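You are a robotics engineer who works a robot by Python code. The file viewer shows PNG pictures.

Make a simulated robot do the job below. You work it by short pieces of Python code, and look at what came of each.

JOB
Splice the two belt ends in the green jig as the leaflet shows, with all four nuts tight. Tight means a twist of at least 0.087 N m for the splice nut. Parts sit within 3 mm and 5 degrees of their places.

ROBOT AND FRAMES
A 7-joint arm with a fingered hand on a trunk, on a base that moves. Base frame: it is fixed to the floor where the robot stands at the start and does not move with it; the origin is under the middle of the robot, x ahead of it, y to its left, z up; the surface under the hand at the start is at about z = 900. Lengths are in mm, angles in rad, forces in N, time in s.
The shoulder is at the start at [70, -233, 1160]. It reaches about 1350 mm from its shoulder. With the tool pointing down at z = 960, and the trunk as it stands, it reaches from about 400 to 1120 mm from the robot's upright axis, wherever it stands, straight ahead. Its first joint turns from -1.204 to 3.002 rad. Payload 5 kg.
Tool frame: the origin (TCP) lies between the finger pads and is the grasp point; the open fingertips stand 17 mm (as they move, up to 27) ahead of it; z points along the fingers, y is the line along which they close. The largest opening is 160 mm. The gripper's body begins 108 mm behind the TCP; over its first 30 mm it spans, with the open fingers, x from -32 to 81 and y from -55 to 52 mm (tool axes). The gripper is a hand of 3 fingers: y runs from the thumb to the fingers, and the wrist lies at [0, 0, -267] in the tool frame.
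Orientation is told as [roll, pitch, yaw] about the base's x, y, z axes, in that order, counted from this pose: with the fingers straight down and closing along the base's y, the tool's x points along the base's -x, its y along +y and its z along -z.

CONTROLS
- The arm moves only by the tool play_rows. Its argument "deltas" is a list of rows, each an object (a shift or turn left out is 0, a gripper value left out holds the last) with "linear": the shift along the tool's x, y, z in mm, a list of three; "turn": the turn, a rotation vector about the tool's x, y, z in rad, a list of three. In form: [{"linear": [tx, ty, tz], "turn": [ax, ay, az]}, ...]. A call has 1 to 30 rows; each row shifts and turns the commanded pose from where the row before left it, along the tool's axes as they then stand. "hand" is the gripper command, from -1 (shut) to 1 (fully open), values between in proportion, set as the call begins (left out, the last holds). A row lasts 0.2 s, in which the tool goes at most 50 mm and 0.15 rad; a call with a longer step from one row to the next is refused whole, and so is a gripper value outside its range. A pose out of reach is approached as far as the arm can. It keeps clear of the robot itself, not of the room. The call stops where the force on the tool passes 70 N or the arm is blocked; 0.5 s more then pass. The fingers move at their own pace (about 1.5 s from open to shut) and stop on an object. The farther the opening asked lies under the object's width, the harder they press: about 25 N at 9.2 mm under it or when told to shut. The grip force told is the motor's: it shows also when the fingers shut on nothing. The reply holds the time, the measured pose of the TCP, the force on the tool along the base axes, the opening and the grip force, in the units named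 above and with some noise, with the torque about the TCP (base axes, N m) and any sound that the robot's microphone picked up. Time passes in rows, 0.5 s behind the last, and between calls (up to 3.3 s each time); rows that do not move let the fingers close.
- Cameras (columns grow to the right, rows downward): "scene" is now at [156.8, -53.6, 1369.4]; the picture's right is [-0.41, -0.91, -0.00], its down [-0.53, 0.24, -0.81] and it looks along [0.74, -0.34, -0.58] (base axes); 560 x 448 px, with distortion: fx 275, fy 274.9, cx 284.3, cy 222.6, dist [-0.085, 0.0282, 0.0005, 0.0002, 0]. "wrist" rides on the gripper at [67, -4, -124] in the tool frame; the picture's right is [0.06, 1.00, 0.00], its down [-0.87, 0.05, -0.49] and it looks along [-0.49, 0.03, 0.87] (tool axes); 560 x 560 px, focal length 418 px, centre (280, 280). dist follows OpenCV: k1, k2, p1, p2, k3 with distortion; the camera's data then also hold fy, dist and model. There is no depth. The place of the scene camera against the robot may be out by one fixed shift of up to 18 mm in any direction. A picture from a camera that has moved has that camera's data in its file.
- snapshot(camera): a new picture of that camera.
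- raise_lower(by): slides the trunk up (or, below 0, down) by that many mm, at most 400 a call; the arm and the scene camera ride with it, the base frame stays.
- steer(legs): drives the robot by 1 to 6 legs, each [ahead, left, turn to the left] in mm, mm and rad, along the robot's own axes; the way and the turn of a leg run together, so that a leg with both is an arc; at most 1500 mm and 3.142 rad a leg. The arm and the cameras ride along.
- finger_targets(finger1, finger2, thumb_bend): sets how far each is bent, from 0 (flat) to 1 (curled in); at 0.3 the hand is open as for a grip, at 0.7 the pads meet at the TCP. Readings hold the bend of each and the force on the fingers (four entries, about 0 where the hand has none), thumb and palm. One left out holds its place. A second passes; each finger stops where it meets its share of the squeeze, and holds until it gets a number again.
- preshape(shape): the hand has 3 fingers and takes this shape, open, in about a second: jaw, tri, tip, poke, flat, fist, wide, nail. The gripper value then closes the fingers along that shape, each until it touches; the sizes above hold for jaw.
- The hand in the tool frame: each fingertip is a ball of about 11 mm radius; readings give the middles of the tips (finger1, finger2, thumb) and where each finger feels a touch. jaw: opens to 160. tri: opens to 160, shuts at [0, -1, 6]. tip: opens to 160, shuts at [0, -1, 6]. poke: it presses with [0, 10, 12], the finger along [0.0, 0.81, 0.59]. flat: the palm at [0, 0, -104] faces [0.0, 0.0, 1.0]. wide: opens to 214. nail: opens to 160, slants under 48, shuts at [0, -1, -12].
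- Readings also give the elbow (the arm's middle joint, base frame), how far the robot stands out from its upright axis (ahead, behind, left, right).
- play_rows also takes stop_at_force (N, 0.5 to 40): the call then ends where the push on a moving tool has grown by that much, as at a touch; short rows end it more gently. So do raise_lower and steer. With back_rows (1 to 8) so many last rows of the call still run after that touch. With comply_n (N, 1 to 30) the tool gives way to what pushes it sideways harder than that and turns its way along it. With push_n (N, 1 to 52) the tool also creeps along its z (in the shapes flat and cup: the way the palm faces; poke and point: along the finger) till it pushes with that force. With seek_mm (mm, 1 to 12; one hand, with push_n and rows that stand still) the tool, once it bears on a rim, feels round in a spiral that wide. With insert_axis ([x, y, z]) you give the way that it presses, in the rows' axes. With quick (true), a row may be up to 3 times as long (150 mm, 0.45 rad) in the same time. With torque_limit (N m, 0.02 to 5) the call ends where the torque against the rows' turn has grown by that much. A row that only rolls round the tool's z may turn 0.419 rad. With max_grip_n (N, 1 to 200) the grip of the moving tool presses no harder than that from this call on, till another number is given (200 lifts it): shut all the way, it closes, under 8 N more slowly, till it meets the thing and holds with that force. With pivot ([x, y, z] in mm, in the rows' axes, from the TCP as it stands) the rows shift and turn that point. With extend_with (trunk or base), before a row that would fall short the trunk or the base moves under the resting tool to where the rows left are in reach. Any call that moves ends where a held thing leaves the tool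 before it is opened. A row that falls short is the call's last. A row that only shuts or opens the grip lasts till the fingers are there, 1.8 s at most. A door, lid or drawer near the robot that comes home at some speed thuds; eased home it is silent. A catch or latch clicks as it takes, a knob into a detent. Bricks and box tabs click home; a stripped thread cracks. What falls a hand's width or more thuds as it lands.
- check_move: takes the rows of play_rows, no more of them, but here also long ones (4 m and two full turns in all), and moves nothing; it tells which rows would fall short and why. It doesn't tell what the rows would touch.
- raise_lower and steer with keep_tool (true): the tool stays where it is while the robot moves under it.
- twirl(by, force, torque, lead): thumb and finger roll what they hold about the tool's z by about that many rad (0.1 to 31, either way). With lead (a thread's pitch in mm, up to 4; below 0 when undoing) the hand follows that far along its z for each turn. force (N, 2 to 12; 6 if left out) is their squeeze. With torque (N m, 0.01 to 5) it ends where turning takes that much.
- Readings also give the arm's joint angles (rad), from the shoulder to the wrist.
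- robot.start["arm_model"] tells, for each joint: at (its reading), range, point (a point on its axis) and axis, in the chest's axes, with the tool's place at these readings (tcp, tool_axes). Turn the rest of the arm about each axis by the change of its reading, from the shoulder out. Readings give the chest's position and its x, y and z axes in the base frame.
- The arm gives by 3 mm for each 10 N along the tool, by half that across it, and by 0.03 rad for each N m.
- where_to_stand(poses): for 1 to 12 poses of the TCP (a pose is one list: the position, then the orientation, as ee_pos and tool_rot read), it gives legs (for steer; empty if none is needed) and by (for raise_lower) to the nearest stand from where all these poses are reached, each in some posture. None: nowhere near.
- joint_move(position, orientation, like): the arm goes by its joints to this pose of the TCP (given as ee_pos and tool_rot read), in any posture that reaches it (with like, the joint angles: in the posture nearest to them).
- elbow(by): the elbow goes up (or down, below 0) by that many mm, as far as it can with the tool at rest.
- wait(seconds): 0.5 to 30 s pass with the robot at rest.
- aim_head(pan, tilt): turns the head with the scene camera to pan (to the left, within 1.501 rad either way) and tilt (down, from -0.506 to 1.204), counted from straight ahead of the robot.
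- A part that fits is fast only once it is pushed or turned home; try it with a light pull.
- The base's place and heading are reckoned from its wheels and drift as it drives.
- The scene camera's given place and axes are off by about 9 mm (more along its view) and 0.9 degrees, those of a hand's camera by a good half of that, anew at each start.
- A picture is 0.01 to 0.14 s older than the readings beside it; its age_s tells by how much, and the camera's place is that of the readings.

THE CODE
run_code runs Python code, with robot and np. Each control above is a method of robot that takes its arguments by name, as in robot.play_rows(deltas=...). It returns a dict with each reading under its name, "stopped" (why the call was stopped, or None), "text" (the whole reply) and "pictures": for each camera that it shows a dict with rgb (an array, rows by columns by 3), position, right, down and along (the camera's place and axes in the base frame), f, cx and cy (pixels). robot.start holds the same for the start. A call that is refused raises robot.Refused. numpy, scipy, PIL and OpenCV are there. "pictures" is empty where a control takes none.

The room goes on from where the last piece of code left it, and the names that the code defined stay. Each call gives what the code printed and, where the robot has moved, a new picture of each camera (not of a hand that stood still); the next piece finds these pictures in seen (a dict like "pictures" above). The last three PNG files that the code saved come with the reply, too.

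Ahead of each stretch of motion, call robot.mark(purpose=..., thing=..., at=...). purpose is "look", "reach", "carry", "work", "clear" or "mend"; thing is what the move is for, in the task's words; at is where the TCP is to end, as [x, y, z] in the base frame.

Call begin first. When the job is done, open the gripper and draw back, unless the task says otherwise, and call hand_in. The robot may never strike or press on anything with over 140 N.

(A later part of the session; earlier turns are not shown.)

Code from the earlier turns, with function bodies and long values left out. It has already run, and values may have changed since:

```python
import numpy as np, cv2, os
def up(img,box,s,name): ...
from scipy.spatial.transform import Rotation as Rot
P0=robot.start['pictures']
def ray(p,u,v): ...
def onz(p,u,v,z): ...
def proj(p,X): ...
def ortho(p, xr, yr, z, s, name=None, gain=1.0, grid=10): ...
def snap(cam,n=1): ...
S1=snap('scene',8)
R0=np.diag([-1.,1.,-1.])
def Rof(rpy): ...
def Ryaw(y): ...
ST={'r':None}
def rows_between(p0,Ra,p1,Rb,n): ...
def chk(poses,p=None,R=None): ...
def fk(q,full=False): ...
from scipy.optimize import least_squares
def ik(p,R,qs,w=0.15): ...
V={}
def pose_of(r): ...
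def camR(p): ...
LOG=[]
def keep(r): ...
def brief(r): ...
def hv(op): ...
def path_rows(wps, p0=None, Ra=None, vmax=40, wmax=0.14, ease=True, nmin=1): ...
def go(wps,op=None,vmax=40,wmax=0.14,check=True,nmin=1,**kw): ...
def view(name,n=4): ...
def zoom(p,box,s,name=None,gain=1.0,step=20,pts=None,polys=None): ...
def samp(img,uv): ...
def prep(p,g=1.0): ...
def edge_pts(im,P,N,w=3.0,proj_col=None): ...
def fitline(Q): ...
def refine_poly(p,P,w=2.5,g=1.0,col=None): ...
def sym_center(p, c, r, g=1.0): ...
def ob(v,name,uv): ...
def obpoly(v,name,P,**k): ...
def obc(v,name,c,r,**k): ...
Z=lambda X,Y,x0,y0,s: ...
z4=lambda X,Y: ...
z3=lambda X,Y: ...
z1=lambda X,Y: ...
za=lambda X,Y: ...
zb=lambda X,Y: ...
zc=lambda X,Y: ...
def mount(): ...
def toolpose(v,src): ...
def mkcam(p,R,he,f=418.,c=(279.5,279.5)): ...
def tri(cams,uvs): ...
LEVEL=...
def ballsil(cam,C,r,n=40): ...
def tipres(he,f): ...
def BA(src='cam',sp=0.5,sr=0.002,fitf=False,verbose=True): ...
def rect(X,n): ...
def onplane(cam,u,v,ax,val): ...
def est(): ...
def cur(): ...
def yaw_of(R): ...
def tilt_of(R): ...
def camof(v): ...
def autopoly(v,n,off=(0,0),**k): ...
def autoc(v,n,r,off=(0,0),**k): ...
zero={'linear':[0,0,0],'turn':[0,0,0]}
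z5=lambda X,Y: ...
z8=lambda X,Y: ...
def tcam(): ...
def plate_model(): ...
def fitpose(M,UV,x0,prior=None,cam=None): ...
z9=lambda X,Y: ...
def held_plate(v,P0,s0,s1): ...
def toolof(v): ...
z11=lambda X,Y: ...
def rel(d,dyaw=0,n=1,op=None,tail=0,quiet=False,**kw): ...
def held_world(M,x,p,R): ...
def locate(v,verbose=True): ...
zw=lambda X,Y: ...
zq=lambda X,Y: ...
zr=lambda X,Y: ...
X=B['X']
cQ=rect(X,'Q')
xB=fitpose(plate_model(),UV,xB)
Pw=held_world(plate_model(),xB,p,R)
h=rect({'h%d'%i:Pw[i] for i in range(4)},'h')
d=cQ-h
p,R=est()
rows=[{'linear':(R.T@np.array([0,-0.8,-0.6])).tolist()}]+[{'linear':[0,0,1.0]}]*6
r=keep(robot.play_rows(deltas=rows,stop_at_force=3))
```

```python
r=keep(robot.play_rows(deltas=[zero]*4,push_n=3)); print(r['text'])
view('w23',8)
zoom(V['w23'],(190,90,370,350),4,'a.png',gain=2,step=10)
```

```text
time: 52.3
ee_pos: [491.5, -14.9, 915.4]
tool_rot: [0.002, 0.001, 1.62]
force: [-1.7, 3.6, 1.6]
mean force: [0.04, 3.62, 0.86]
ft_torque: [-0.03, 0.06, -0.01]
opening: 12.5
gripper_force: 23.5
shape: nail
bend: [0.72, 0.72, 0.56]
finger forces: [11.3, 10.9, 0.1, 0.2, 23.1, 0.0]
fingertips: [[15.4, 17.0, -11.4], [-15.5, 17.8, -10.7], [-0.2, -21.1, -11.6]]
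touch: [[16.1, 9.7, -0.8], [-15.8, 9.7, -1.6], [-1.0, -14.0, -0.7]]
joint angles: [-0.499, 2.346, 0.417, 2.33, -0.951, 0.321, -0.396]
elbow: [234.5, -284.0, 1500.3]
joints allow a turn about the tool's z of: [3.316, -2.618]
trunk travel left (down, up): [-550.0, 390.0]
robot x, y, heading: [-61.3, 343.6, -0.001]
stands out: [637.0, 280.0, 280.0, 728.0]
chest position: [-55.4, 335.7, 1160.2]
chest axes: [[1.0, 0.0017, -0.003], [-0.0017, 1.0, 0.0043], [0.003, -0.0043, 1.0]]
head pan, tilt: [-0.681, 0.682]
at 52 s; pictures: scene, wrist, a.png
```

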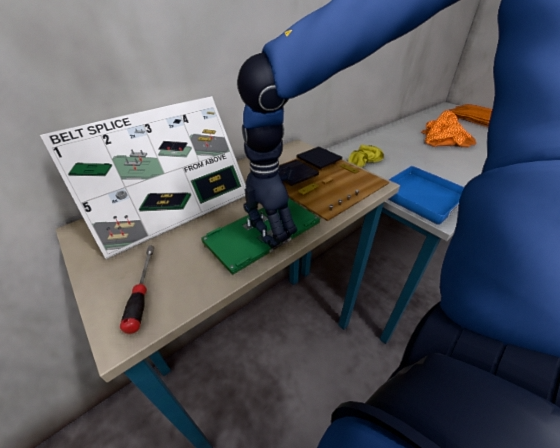

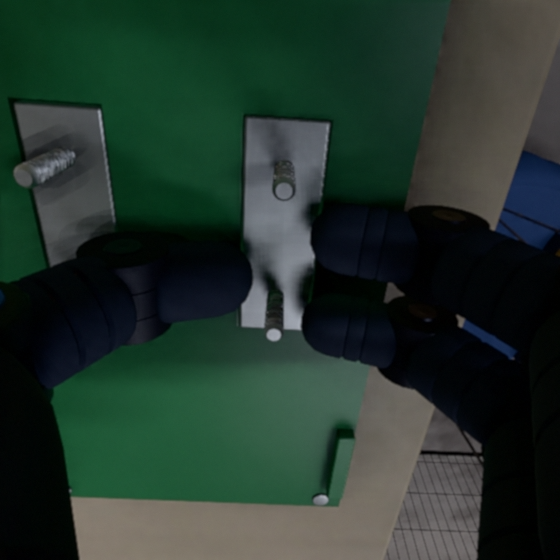

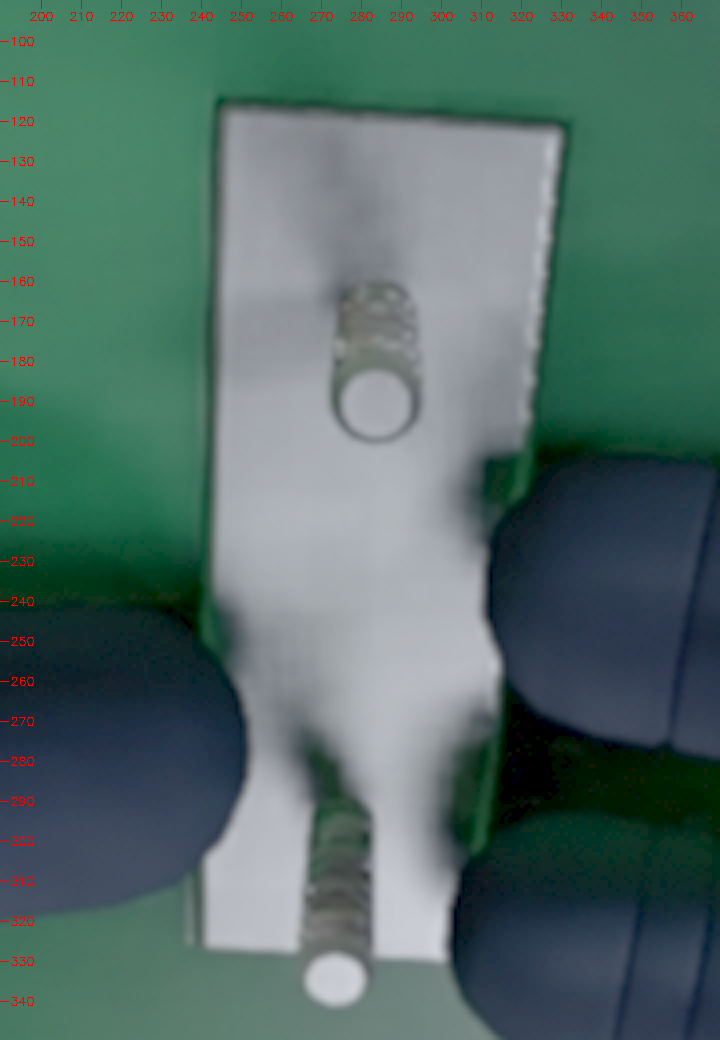

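```python
robot.mark(purpose='clear',thing='second stud plate',at=[492,-15,965])
r=keep(robot.play_rows(deltas=[zero,zero,{'linear':[0,0,-4]},{'linear':[0,0,-12]},{'linear':[0,0,-20]},{'linear':[0,0,-14]}],hand=hv(24))); brief(r)
view('w24',10)
zoom(V['w24'],(60,70,380,330),3.5,'a.png',gain=2,step=10)
```

```text
{'time': 55.2, 'stopped': None, 'ee_pos': [491.1, -16.4, 965.8], 'tool_rot': [0.002, 0.001, 1.62], 'force': [0.4, 0.7, 0.2], 'ft_torque': [-0.02, 0.01, 0.02], 'opening': 24.9, 'gripper_force': 0.0}
at 55 s; pictures: scene, wrist, a.png
```

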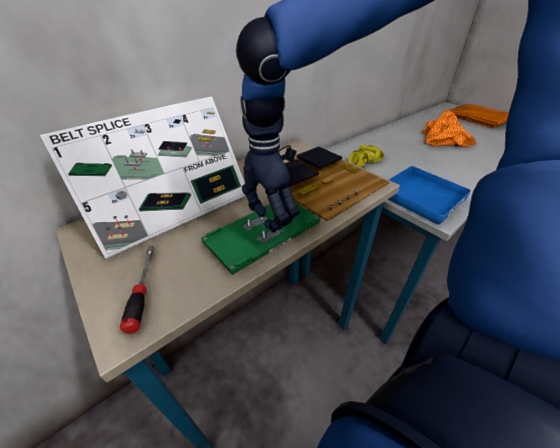

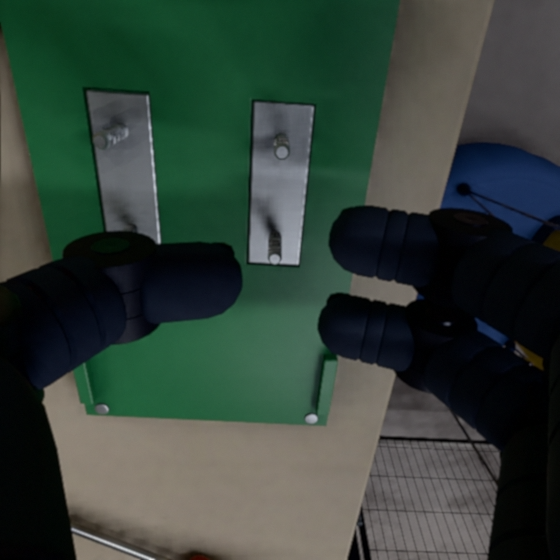

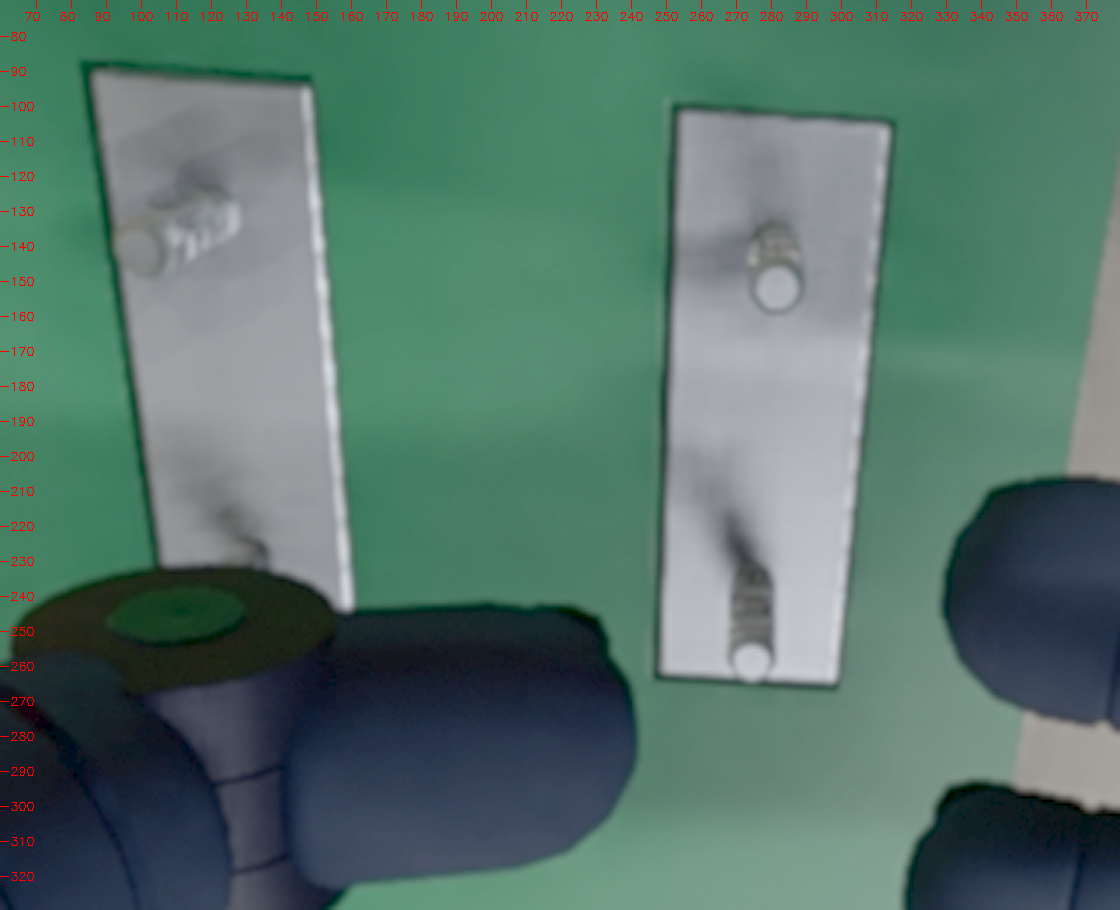

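```python
zs=lambda X,Y:Z(X,Y,60,70,3.5)
for n,q in [('P0',(81,61)),('P1',(313,76)),('Q0',(672,102)),('Q1',(897,120)),('Q2',(839,691)),('Q3',(653,679)),('tP0',(139,249))]: ob('w24',n,zs(*q))
obc('w24','tQ0',zs(776,287),5.5); obc('w24','tQ1',zs(751,662),4.5)
autoc('w24','j2',7); ob('w24','j3',(102,408.7))
LEVEL[-1]+=['tQ0','tQ1']
B=BA('avg',sp=0.8,sr=0.0025,verbose=False); X=B['X']
for n in ['tP0','tP1','tQ0','tQ1']: print(n,X[n].round(2))
zoom(V['w1'],(20,180,270,345),4.5,'a.png',gain=2.2)
zoom(V['w3'],(0,100,260,410),3.5,'b.png',gain=2.2)
zoom(V['w0'],(290,130,560,310),4.5,'c.png',gain=2.2)
```

```text
w24 tQ0 [281.6 152.3] [0.3 0.7]
w24 tQ1 [274.3 258.9] [0.1 0.1]
w24 j2 [311.5 418.5] [0.7 0.8]
avg cost 55.2 he [-4.51 -1.78  0.75] [ 0.0067  0.0025 -0.0001] sd [0.47 0.41 0.87] [0.0017 0.0019 0.0018] f 418.0
tP0 [558.61 -42.32 937.45]
tP1 [ 5.5668e+02 -3.4000e-01  9.3745e+02]
tQ0 [495.09 -45.81 937.45]
tQ1 [493.13  -3.84 937.45]
at 55 s; pictures: a.png, b.png, c.png
```

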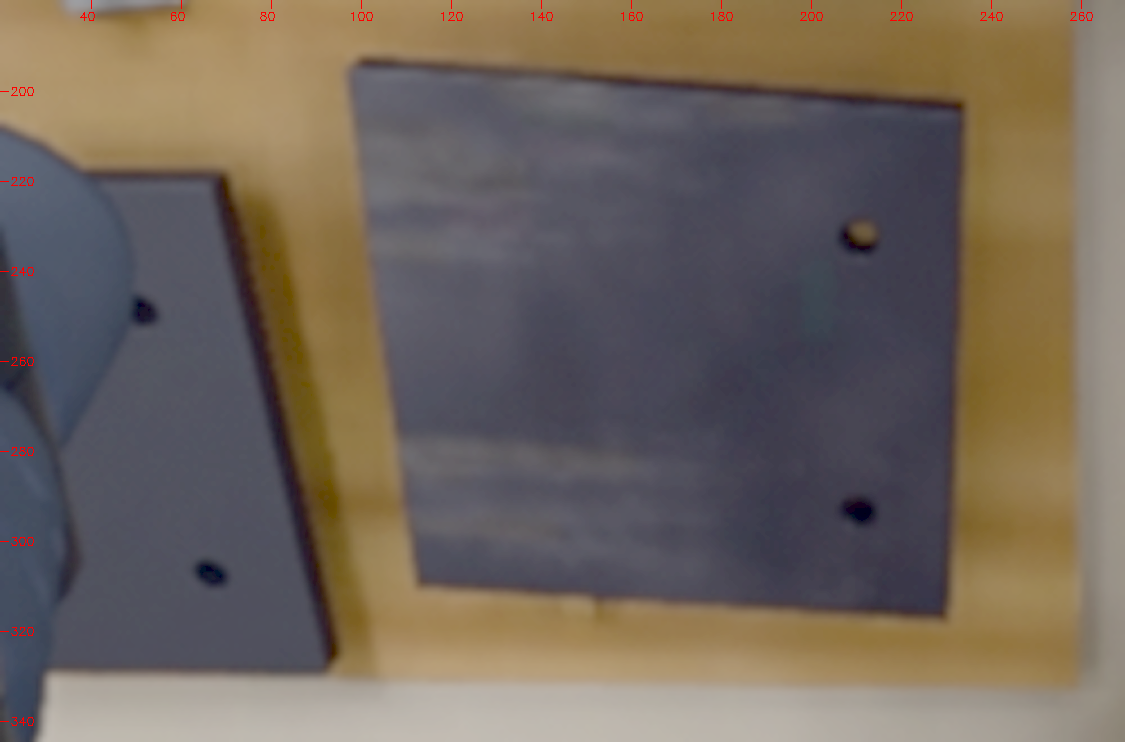

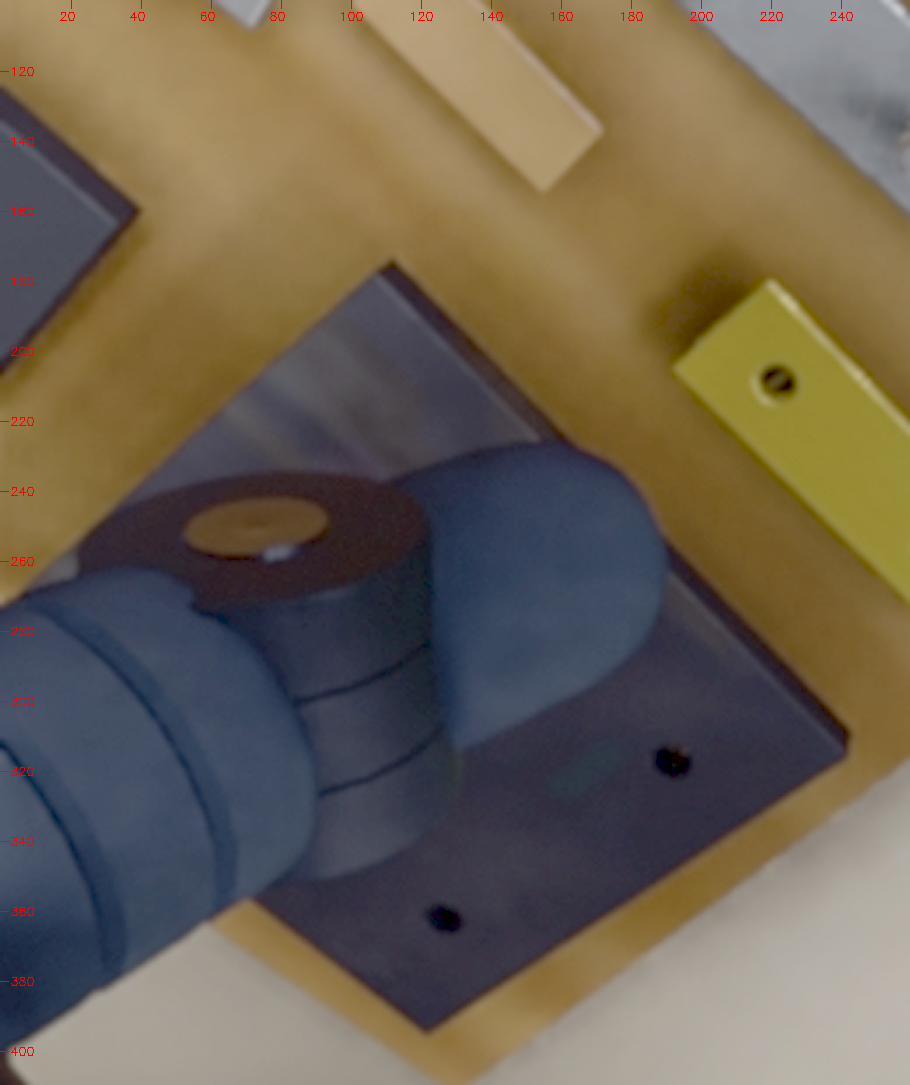

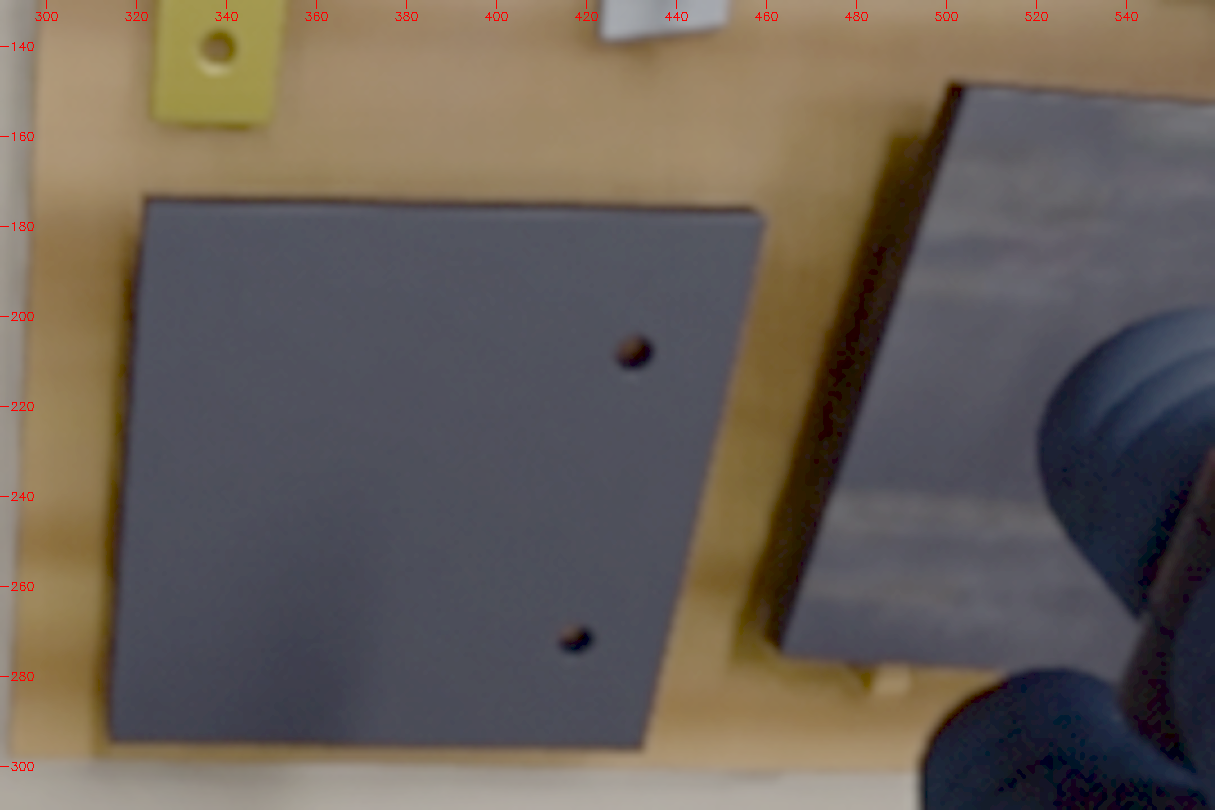

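```python
za=lambda X,Y:Z(X,Y,20,180,4.5); zb=lambda X,Y:Z(X,Y,0,100,3.5); zc=lambda X,Y:Z(X,Y,290,130,4.5)
# belt 1 (E), belt 2 (F): 0 far right, 1 near right, 2 near left, 3 far left; holes h0 near, h1 far
for n,q in [('E0',(417,583)),('E1',(349,66)),('E2',(965,111)),('E3',(947,617)),('Eh0',(859,235)),('Eh1',(858,510)),('F2',(217,182)),('F3',(322,670)),('Fh1',(211,573)),('Fh0',(142,311))]: ob('w1',n,za(*q))
for n,q in [('E1',(377,273)),('E2',(847,755)),('E3',(427,1033)),('Eh0',(672,761)),('Eh1',(444,918)),('F2',(121,222))]: ob('w3',n,zb(*q))
LEVEL+= [['E0','E1','E2','E3','Eh0','Eh1'],['F2','F3','Fh0','Fh1']]
B=BA('avg',sp=0.8,sr=0.0025,verbose=False); X=B['X']
for n in LEVEL[-2]+LEVEL[-1]: print(n,X[n].round(1))
cE=rect(X,'E')
V['w0']['r']=LOG[0]
c0=mkcam(*toolpose(V['w0'],'cam'),B['he'])
zE=X['E0'][2]
print('w0',[onz(c0,*zc(*q),zE).round(1) for q in [(780,657),(965,90),(109,741),(145,201),(766,217),(643,749),(633,351),(575,639)]])
print('thick',onz(B['cams']['w3'],*zb(393,259),zE),tri([B['cams']['w3'],B['cams']['w1']],[zb(393,259),za(359,58)]))
print('batten',tri([c0,B['cams']['w1']],[zc(890,693),za(582,616)]))
zoom(V['w16'],(0,0,560,230),2.2,'a.png',gain=2.5)
zoom(S1,(390,230,530,290),9,'b.png',gain=2)
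zoom(P0['scene'],(235,195,355,265),10,'c.png',gain=2)
```

```text
avg cost 60.7 he [-4.59 -2.01  0.82] [0.0067 0.0035 0.0003] sd [0.46 0.39 0.87] [0.0017 0.0018 0.0018] f 418.0
E0 [ 744.1 -319.4  930.3]
E1 [ 625.6 -317.6  930.3]
E2 [ 627.6 -199.7  930.3]
E3 [ 746.4 -201.8  930.3]
Eh0 [ 654.8 -220.1  930.3]
Eh1 [ 719.2 -221.2  930.3]
F2 [ 652.7 -348.7  927.2]
F3 [ 771.6 -345.6  927.2]
Fh0 [ 682.  -369.   927.2]
Fh1 [ 746.3 -366.3  927.2]
E [ 685.92 -259.65  930.28] L 117.8 W 118.6 yaw 88.98
w0 [array([ 743.7, -315.9,  930.3]), array([ 624. , -314.4,  930.3]), array([ 773.2, -458.3,  930.3]), array([ 653.8, -463.7,  930.3]), array([ 649.6, -344.8,  930.3]), array([ 768.3, -339.9,  930.3]), array([ 677.5, -363.9,  930.3]), array([ 741.9, -361.1,  930.3])]
thick [ 621.89638788 -317.57896357  930.29106491] [ 625.71793667 -318.0046272   923.31674625]
batten [ 754.58238308 -285.54879399  924.2585057 ]
at 55 s; pictures: a.png, b.png, c.png
```

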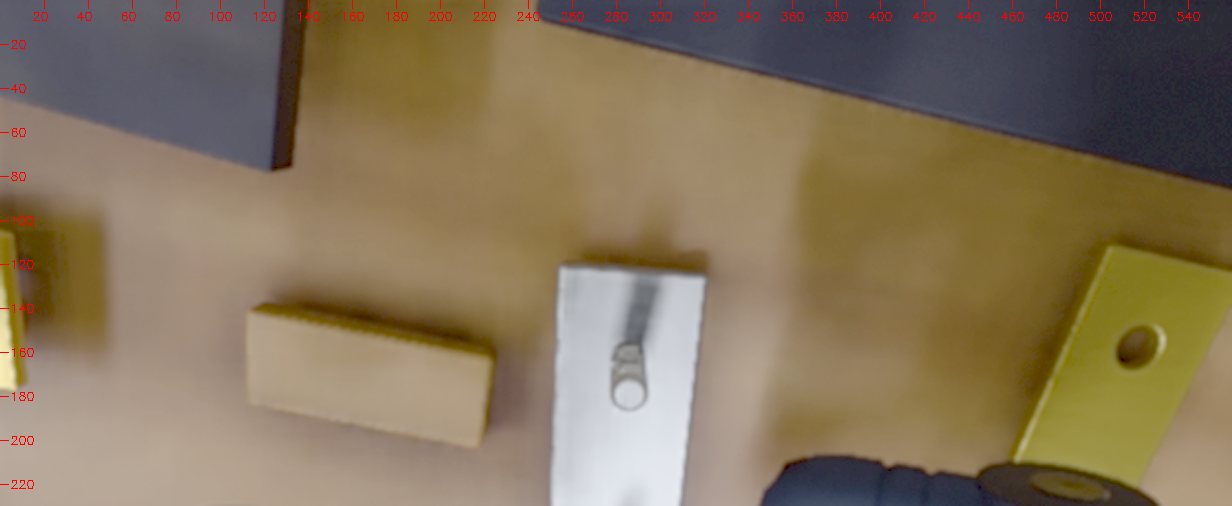

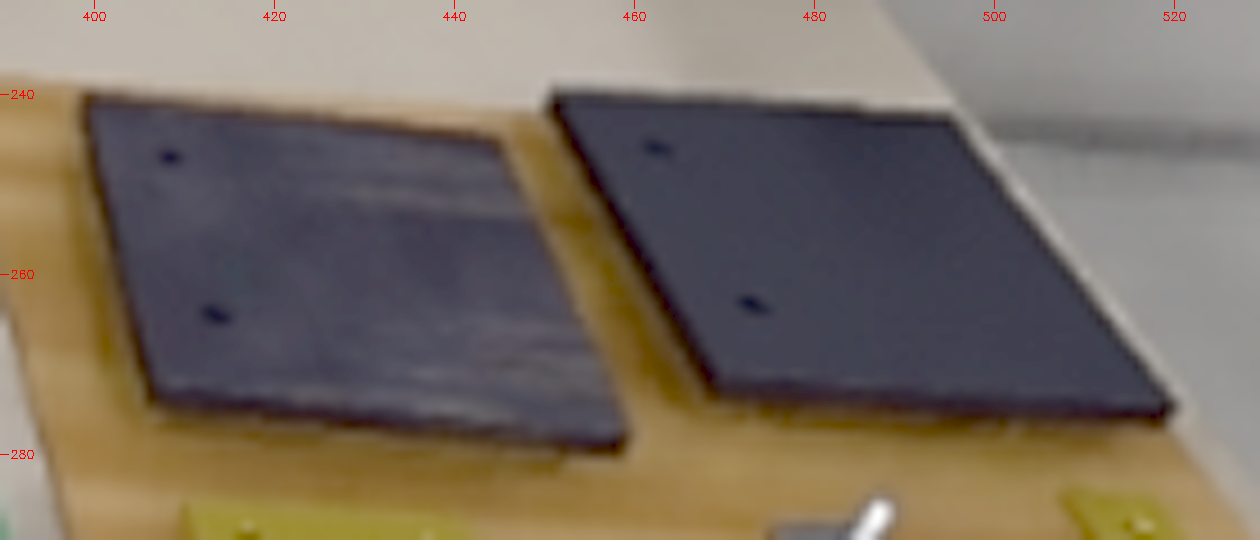

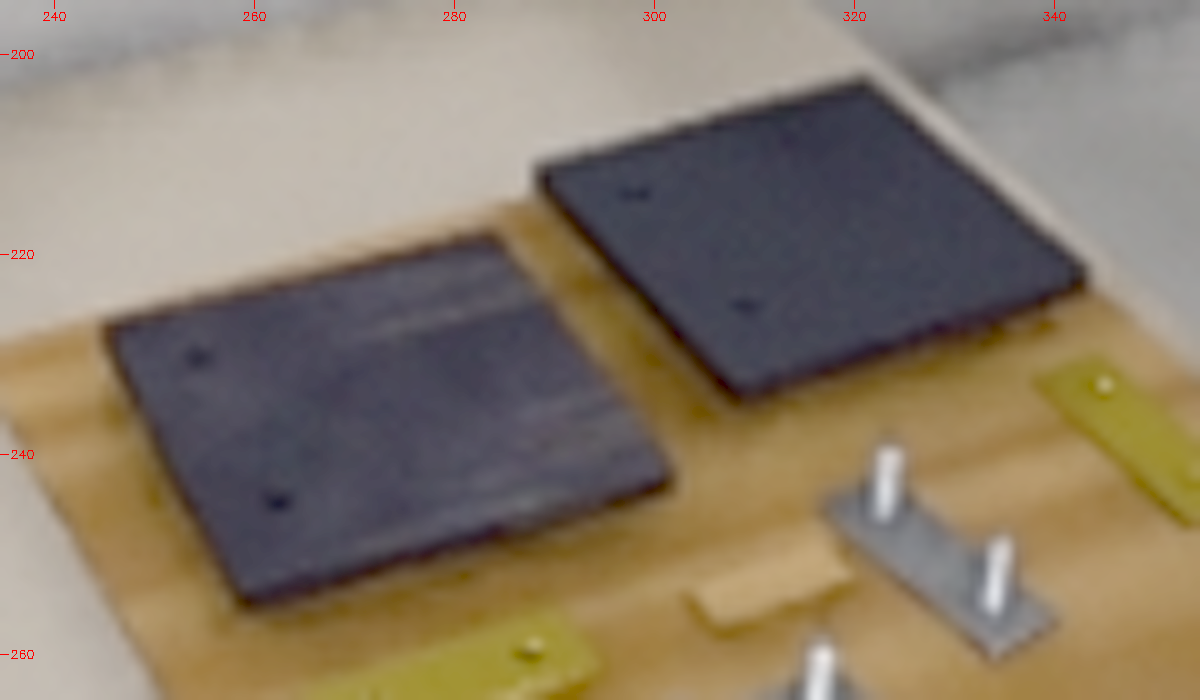

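```python
robot.mark(purpose='reach',thing='first belt end',at=[686,-260,936])
go([([560,-150,1000],91),([670,-255,1000],89),([686,-259.6,975],89)],op=132)
view('w25',10); print(ST['r']['fingertips'])
c=camof('w25')
zoom(V['w25'],(0,0,560,480),2,'a.png',gain=2,polys=[proj(c,np.array([X['E%d'%i] for i in range(4)]))],pts=proj(c,np.array([X['Eh0'],X['Eh1']])))
```

```text
{'time': 57.7, 'stopped': None, 'ee_pos': [685.0, -259.8, 972.1], 'tool_rot': [0.005, -0.002, 1.553], 'force': [-0.8, -0.1, 0.0], 'ft_torque': [-0.01, -0.02, -0.01], 'opening': 131.7, 'gripper_force': 0.0}
[[14.7, 76.0, 5.3], [-15.5, 76.5, 5.7], [-0.2, -78.2, 4.9]]
at 58 s; pictures: scene, wrist, a.png
```

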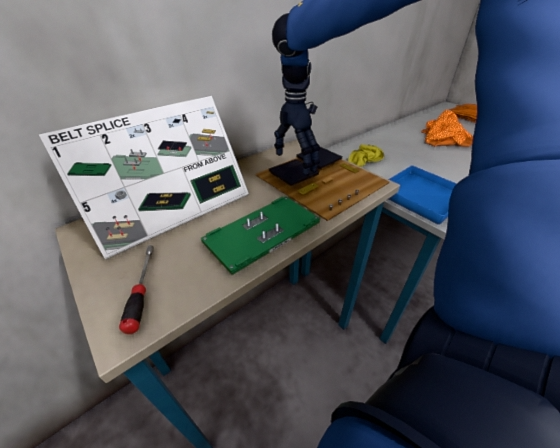

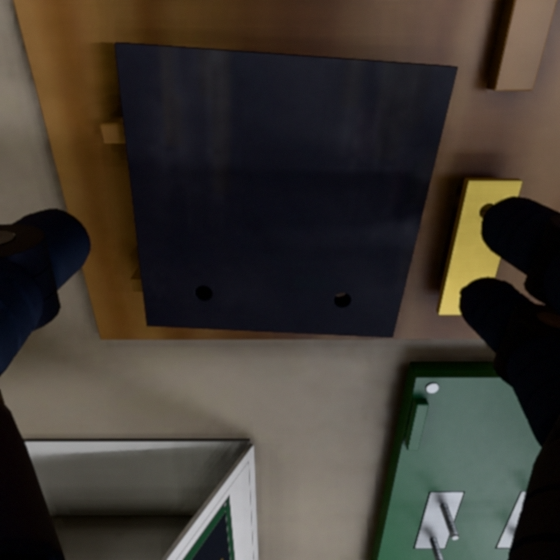

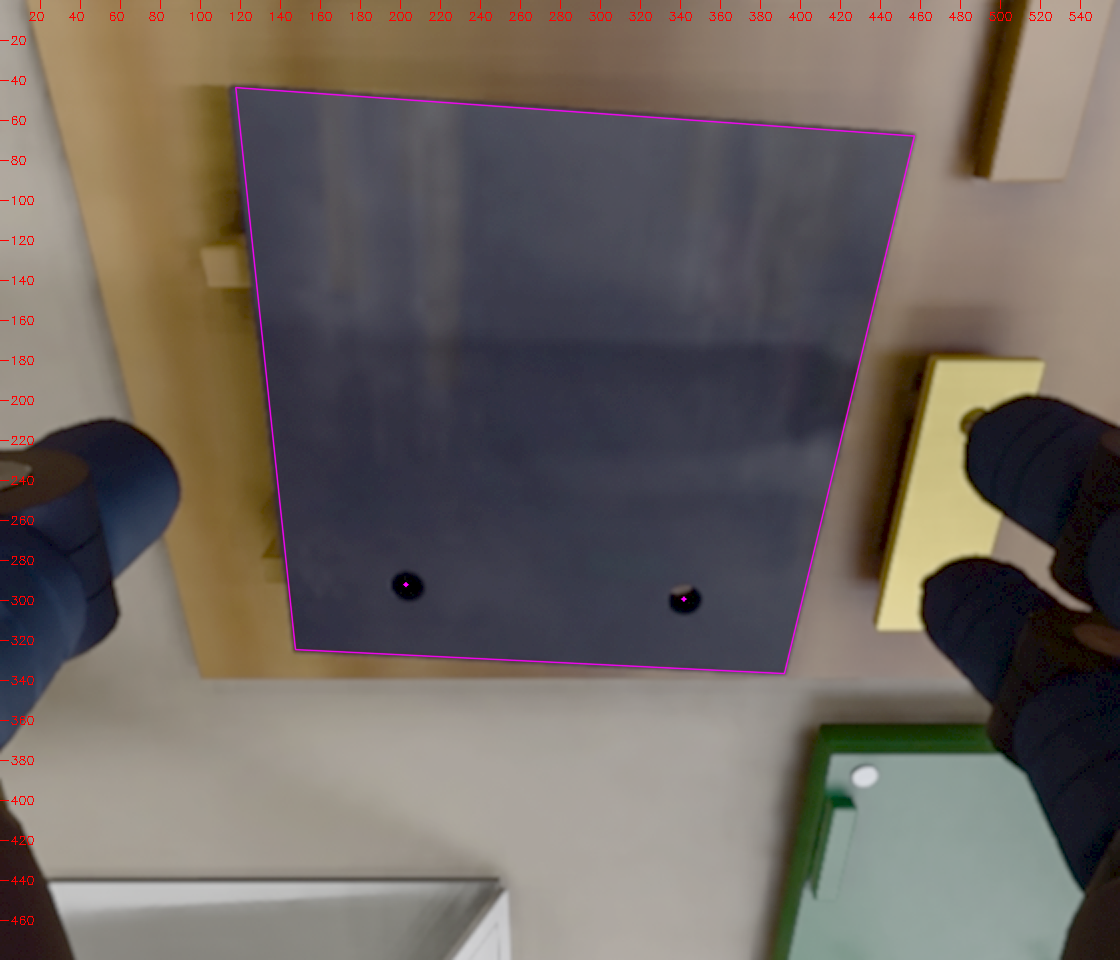

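```python
autopoly('w25','E',col=[-1,-0.5,0],g=2,w=2.5)
autoc('w25','Eh1',10,g=2); ob('w25','Eh0',Z(685,599.5,0,0,2)); autoc('w25','j0',8)
for n,q in [('Y0',(932,356)),('Y1',(1045,361)),('Y3',(876,630)),('J0',(831,753)),('K3',(990,177)),('K2',(1066,180))]: ob('w25',n,Z(*q,0,0,2))
B=BA('avg',sp=0.8,sr=0.0025,verbose=False); X=B['X']; cE=rect(X,'E'); print(X['Eh0'],X['Eh1'],np.linalg.norm(X['Eh0']-X['Eh1']))
p,R=toolof('w25'); print(p,yaw_of(R),tilt_of(R),B['D']['w25'])
tgt=cE-R@np.array([0,-0.7,0]); tgt[2]=cE[2]-2.8+4.6; print(tgt)
```

```text
w25 E [-3.  -2.5  0.7 -1.9  0.5  0.8 -1.9  0.9]
w25 Eh1 [203.5 292.7] [1.  0.9]
w25 j0 [432.3 388.1] [-0.8  0.7]
avg cost 82.4 he [-4.77 -2.1   0.89] [0.0075 0.0041 0.0004] sd [0.44 0.38 0.86] [0.0015 0.0017 0.0017] f 418.0
E [ 686.04 -259.8   930.53] L 118.0 W 118.9 yaw 89.10
[ 654.56009651 -220.22579752  930.60739322] [ 718.44113007 -221.20843531  930.6421619 ] 63.88860019393291
[ 684.72908585 -258.506685    971.82199686] 89.04595853433112 [ 0.00583555 -0.00220813] [-1.27346491e-01  2.89297044e-01 -8.00464163e-01  2.37911550e-04
  1.24874314e-03  1.10461476e-03]
[ 685.34249417 -259.79209718  932.33455287]
at 58 s; pictures: none, as the robot has not moved
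```

```python
rel(tgt-p,0.05,n=4,stop_at_force=6)
view('w26',6)
r=keep(robot.play_rows(deltas=[zero]*2,hand=-1,max_grip_n=25)); print(r['text'])
view('w27',8)
```

```text
{'time': 59.7, 'stopped': None, 'ee_pos': [686.4, -261.2, 933.4], 'tool_rot': [0.003, -0.002, 1.555], 'force': [0.9, 0.0, 1.9], 'ft_torque': [0.0, 0.16, 0.02], 'opening': 131.0, 'gripper_force': 0.1}
time: 61.3
ee_pos: [686.8, -261.7, 933.2]
tool_rot: [-0.001, 0.0, 1.553]
force: [0.9, 0.4, -0.1]
mean force: [0.0, -0.22, 0.36]
ft_torque: [0.04, -0.07, 0.02]
opening: 111.6
gripper_force: 25.0
shape: nail
bend: [0.42, 0.42, 0.42]
finger forces: [12.3, 11.6, 0.1, 0.0, 24.2, 0.1]
fingertips: [[15.4, 66.0, 6.0], [-14.8, 66.8, 6.0], [-0.1, -70.2, 5.0]]
touch: [[15.2, 58.1, 5.9], [-15.0, 58.3, 6.9], [-0.7, -61.7, 3.3]]
joint angles: [-0.614, 2.346, 0.244, 1.662, -0.983, 0.552, -0.946]
elbow: [272.4, -287.6, 1464.5]
joints allow a turn about the tool's z of: [4.014, -2.094]
trunk travel left (down, up): [-550.0, 390.0]
robot x, y, heading: [-61.3, 343.5, -0.001]
stands out: [839.0, 280.0, 280.0, 731.0]
chest position: [-54.0, 333.2, 1159.2]
chest axes: [[1.0, 0.0017, -0.0039], [-0.0017, 1.0, 0.0054], [0.0039, -0.0054, 1.0]]
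head pan, tilt: [-0.681, 0.682]
at 61 s; pictures: scene, wrist
```

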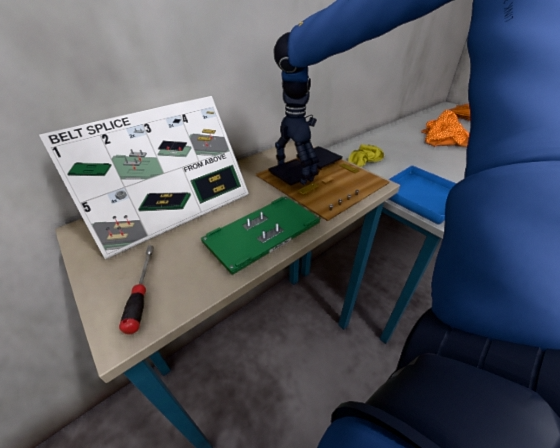

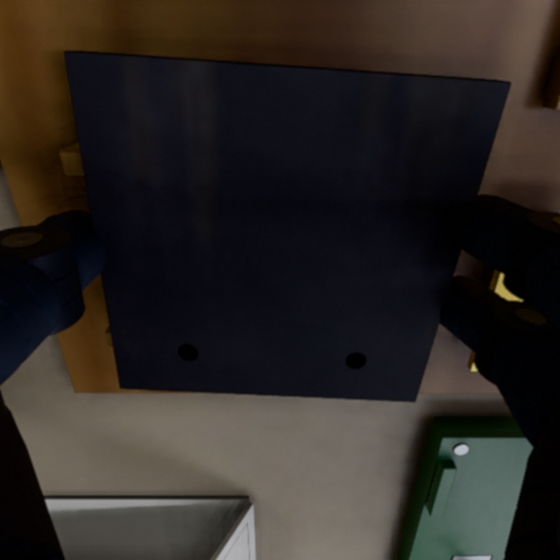

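```python
robot.mark(purpose='carry',thing='first belt end',at=[529,-84,925])
r=keep(robot.play_rows(deltas=[{'linear':[0,0,-d]} for d in (3,6,10,10,6)])); print(r['text'])
view('w28',10)
Q=refine_poly(V['w28'],[(65,51),(510,82),(415.5,401.5),(120,388)],col=[-1,-0.5,0],g=2,w=3)
print(Q)
zoom(V['w28'],(0,0,560,480),2,'a.png',gain=2.2,polys=[Q])
```

```text
time: 62.7
ee_pos: [685.4, -261.2, 968.5]
tool_rot: [0.0, 0.0, 1.553]
force: [-1.4, 0.3, -2.3]
ft_torque: [0.03, 0.05, 0.0]
opening: 111.5
gripper_force: 25.1
shape: nail
bend: [0.42, 0.42, 0.42]
finger forces: [12.5, 11.7, 0.1, 0.0, 24.2, 0.1]
fingertips: [[15.4, 66.0, 6.0], [-14.8, 66.8, 6.0], [-0.1, -70.2, 5.0]]
touch: [[15.1, 57.9, 6.2], [-15.2, 58.2, 5.4], [0.4, -62.3, 2.5]]
joint angles: [-0.572, 2.367, 0.236, 1.648, -1.012, 0.599, -0.963]
elbow: [260.6, -280.5, 1485.7]
joints allow a turn about the tool's z of: [4.014, -2.094]
trunk travel left (down, up): [-550.0, 390.0]
robot x, y, heading: [-61.3, 343.5, -0.001]
stands out: [840.0, 280.0, 280.0, 721.0]
chest position: [-54.0, 333.3, 1159.2]
chest axes: [[1.0, 0.0017, -0.0039], [-0.0016, 1.0, 0.0053], [0.0039, -0.0053, 1.0]]
head pan, tilt: [-0.681, 0.682]
[[ 62.48814124  49.26447905]
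 [511.17907033  80.97113033]
 [414.5762626  400.9987293 ]
 [120.39138025 387.08024982]]
at 63 s; pictures: scene, wrist, a.png
```

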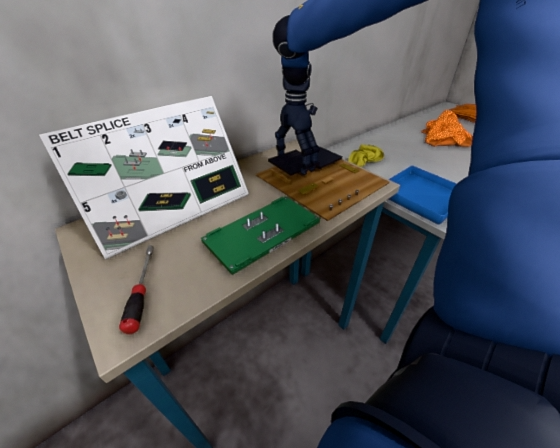

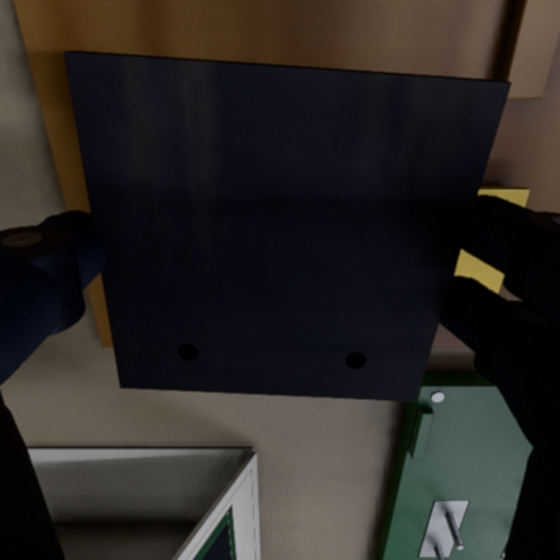

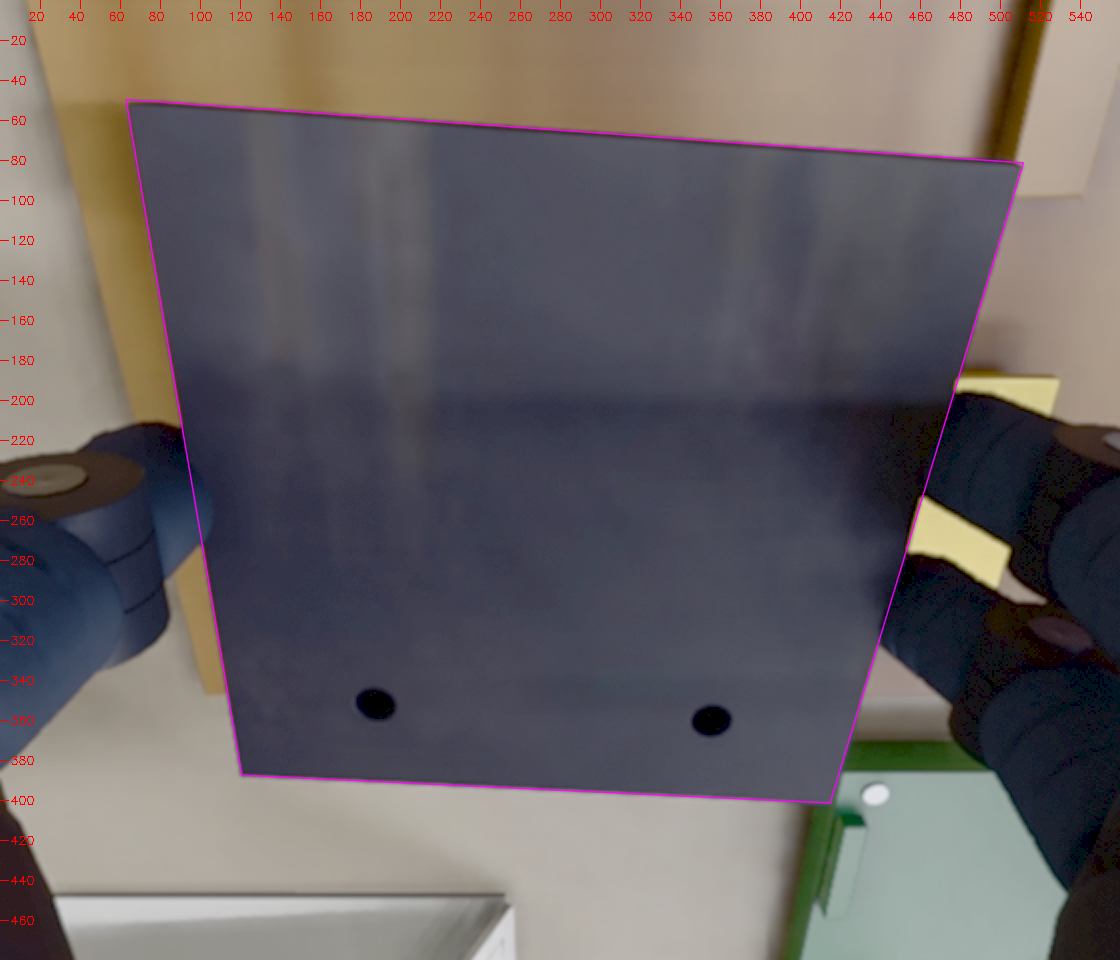

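```python
def hole_center(p,c,r,g=2.2,sign=1):
    im=prep(p,g); c=np.array(c,float)
    for it in range(3):
        a=np.linspace(0,2*np.pi,48,endpoint=False); N=np.stack([np.cos(a),np.sin(a)],1)
        rr=r if np.ndim(r)==0 else np.array(r)
        Qe,gm=edge_pts(im,c+N*rr,N,2.5,[sign]*3)
        e=cv2.fitEllipse(Qe.astype(np.float32)); c=np.array(e[0])
    return c,e
h1,e1=hole_center(V['w28'],(187.6,351.6),(9.8,8)); h0,e0=hole_center(V['w28'],(355.5,360),(9.8,8)); print(h1,e1,h0,e0)
def belt_fit(Q,h1,h0,W=None):
    ct=tcam()
    def M(s): 
        L,Wd,hx=s; return np.array([[L/2,-Wd/2,0],[L/2,Wd/2,0],[-L/2,Wd/2,0],[-L/2,-Wd/2,0],[-L/2+hx,-31.9,0],[-L/2+hx,31.9,0]])
    UV=np.vstack([Q,h1,h0])
    def f(x):
        P=M(x[6:])@Rot.from_rotvec(x[3:6]).as_matrix().T+x[:3]; return np.r_[(proj(ct,P)-UV).ravel()/0.4,(x[7]-119.7)/0.3]
    s=least_squares(f,[0,0,3,0,0,0,119,120,21],x_scale=[1,1,1,.01,.01,.01,1,1,1]); x=s.x
    print(x[:3].round(2),np.degrees(x[3:6]).round(2),x[6:].round(2),(f(x)*.4).round(1))
    return M(x[6:])@Rot.from_rotvec(x[3:6]).as_matrix().T+x[:3]
BE=belt_fit(Q,h1,h0); print(BE.round(2))
def aim(Pt,Pw):
    # tool yaw and xy so that the two tool points fall on the two world points
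    a=Pt[1]-Pt[0]; b=Pw[1]-Pw[0]; a0=R0@a
    yaw=np.degrees(np.arctan2(b[1],b[0])-np.arctan2(a0[1],a0[0])); yaw=(yaw+180)%360-180
    return (Pw[0]+Pw[1])/2-Ryaw(np.radians(yaw))@((Pt[0]+Pt[1])/2),yaw
t,yw=aim(BE[4:6],[X['tP0'],X['tQ0']]); print(t,yw)
```

```text
[187.38444519 351.68685913] ((187.3844451904297, 351.6868591308594), (14.82909107208252, 19.772031784057617), 107.37611389160156) [355.27099609 359.91690063] ((355.27099609375, 359.9169006347656), (14.989542007446289, 19.448650360107422), 81.91069030761719)
[-1.34 -1.58  2.19] [-0.22  0.44 -0.26] [118.76 119.38  19.94] [ 0.3  0.4  0.4 -0.4  0.1 -0.1 -0.3  0.2  0.  -0.  -0.8 -0.1 -0.4]
[[ 57.78 -61.54   1.97]
 [ 58.31  57.84   1.5 ]
 [-60.45  58.38   2.41]
 [-60.98 -61.     2.88]
 [-40.93 -33.3    2.62]
 [-40.64  30.5    2.37]]
[527.61764555 -84.65704522 939.51320263] 92.87884911972805
at 63 s; pictures: none, as the robot has not moved
```

```python
go([([t[0]+8,t[1]-12,968],92.6),([t[0],t[1],952],yw)],vmax=35)
view('w29',10)
c=camof('w29')
zoom(V['w29'],(100,330,480,560),3.2,'a.png',gain=2,step=10,pts=proj(c,np.array([X[n] for n in ['tP1','tQ1','P2','P3','Q2','Q3','j2','j3','tP0','tQ0']])))
```

```text
{'time': 64.9, 'stopped': None, 'ee_pos': [527.0, -86.5, 953.1], 'tool_rot': [0.004, 0.0, 1.622], 'force': [-0.6, -0.1, -1.0], 'ft_torque': [-0.02, 0.0, 0.04], 'opening': 111.4, 'gripper_force': 25.1}
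at 65 s; pictures: scene, wrist, a.png
```

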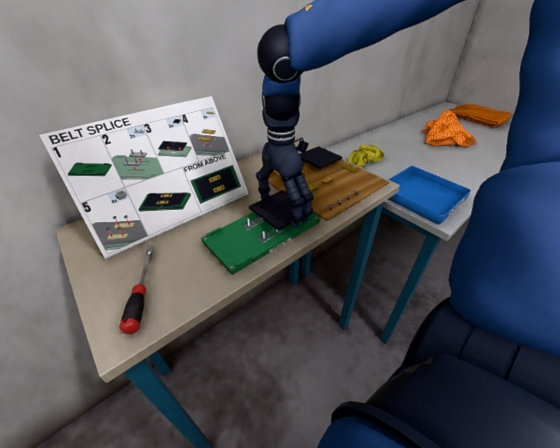

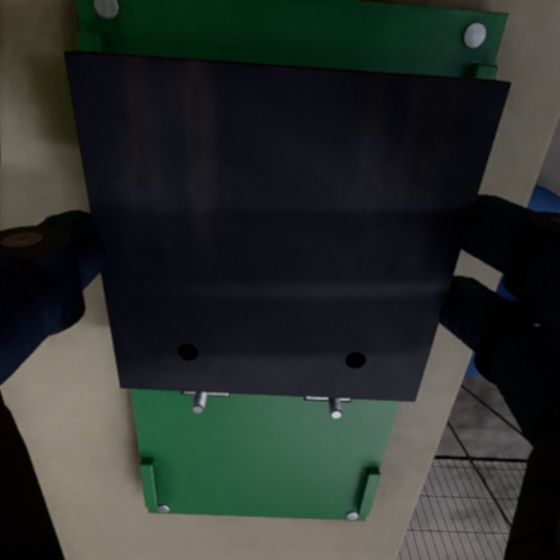

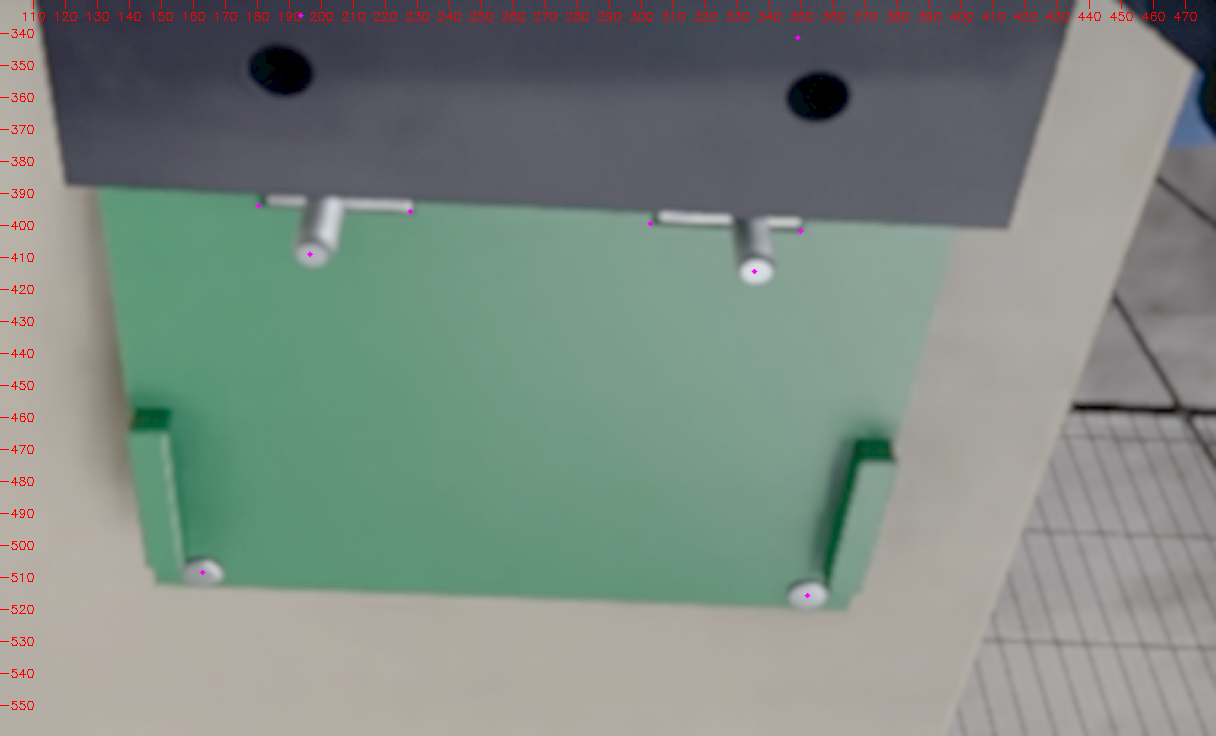

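```python
zt=lambda X,Y:Z(X,Y,100,330,3.2)
ob('w29','tP1',zt(312,254.5)); ob('w29','tQ1',zt(756,271)); ob('w29','j3',zt(202,572)); ob('w29','j2',zt(808,595)); ob('w29','J3',zt(156,584)); ob('w29','J2',zt(848,610))
obc('w29','j1',(474.5,35),14); 
zoom(V['w29'],(60,0,200,70),6,'a.png',gain=2,step=10,pts=proj(c,X['j0']))
zoom(V['w29'],(420,0,540,90),6,'b.png',gain=2,step=10,pts=proj(c,np.array([X['j1'],X['J1']])))
B=BA('avg',sp=0.8,sr=0.0025,verbose=False); X=B['X']
h1,e1=hole_center(V['w29'],h1,(9.8,8)); h0,e0=hole_center(V['w29'],h0,(9.8,8))
Q=refine_poly(V['w29'],Q,col=[-1,-1,0],g=2,w=2)
BE=belt_fit(Q,h1,h0)
p,R=toolof('w29'); print(p,yaw_of(R),tilt_of(R),B['D']['w29'])
Hw=BE@R.T+p; print(Hw.round(2)); print(X['tP0']-Hw[4],X['tQ0']-Hw[5])
```

```text
w29 j1 [475.3  34.7] [ 0.8 -0.3]
avg cost 84.5 he [-4.71 -2.02  0.87] [0.0072 0.0035 0.    ] sd [0.43 0.37 0.86] [0.0015 0.0016 0.0016] f 418.0
[-1.46 -1.61  2.23] [-0.14  0.39 -0.27] [118.95 119.38  20.18] [ 0.2  0.3  0.3 -0.3  0.1 -0.1 -0.4  0.1  0.1  0.  -0.7 -0.2 -0.4]
[527.92466775 -85.79088732 952.26524823] 92.83607637982307 [ 0.00434666 -0.00101167] [ 2.32154852e-01  1.11661961e-01 -1.27678760e-01  3.96702012e-04
  7.69203538e-04  2.10827843e-04]
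[[ 592.28 -140.4   949.97]
 [ 473.08 -146.87  950.79]
 [ 466.62  -28.11  950.09]
 [ 585.82  -21.63  949.28]
 [ 559.17  -43.29  949.58]
 [ 495.46  -46.75  950.02]]
[ -0.4418495    1.08902331 -12.36549418] [ -0.28816754   1.07145747 -12.80091443]
at 65 s; pictures: a.png, b.png
```

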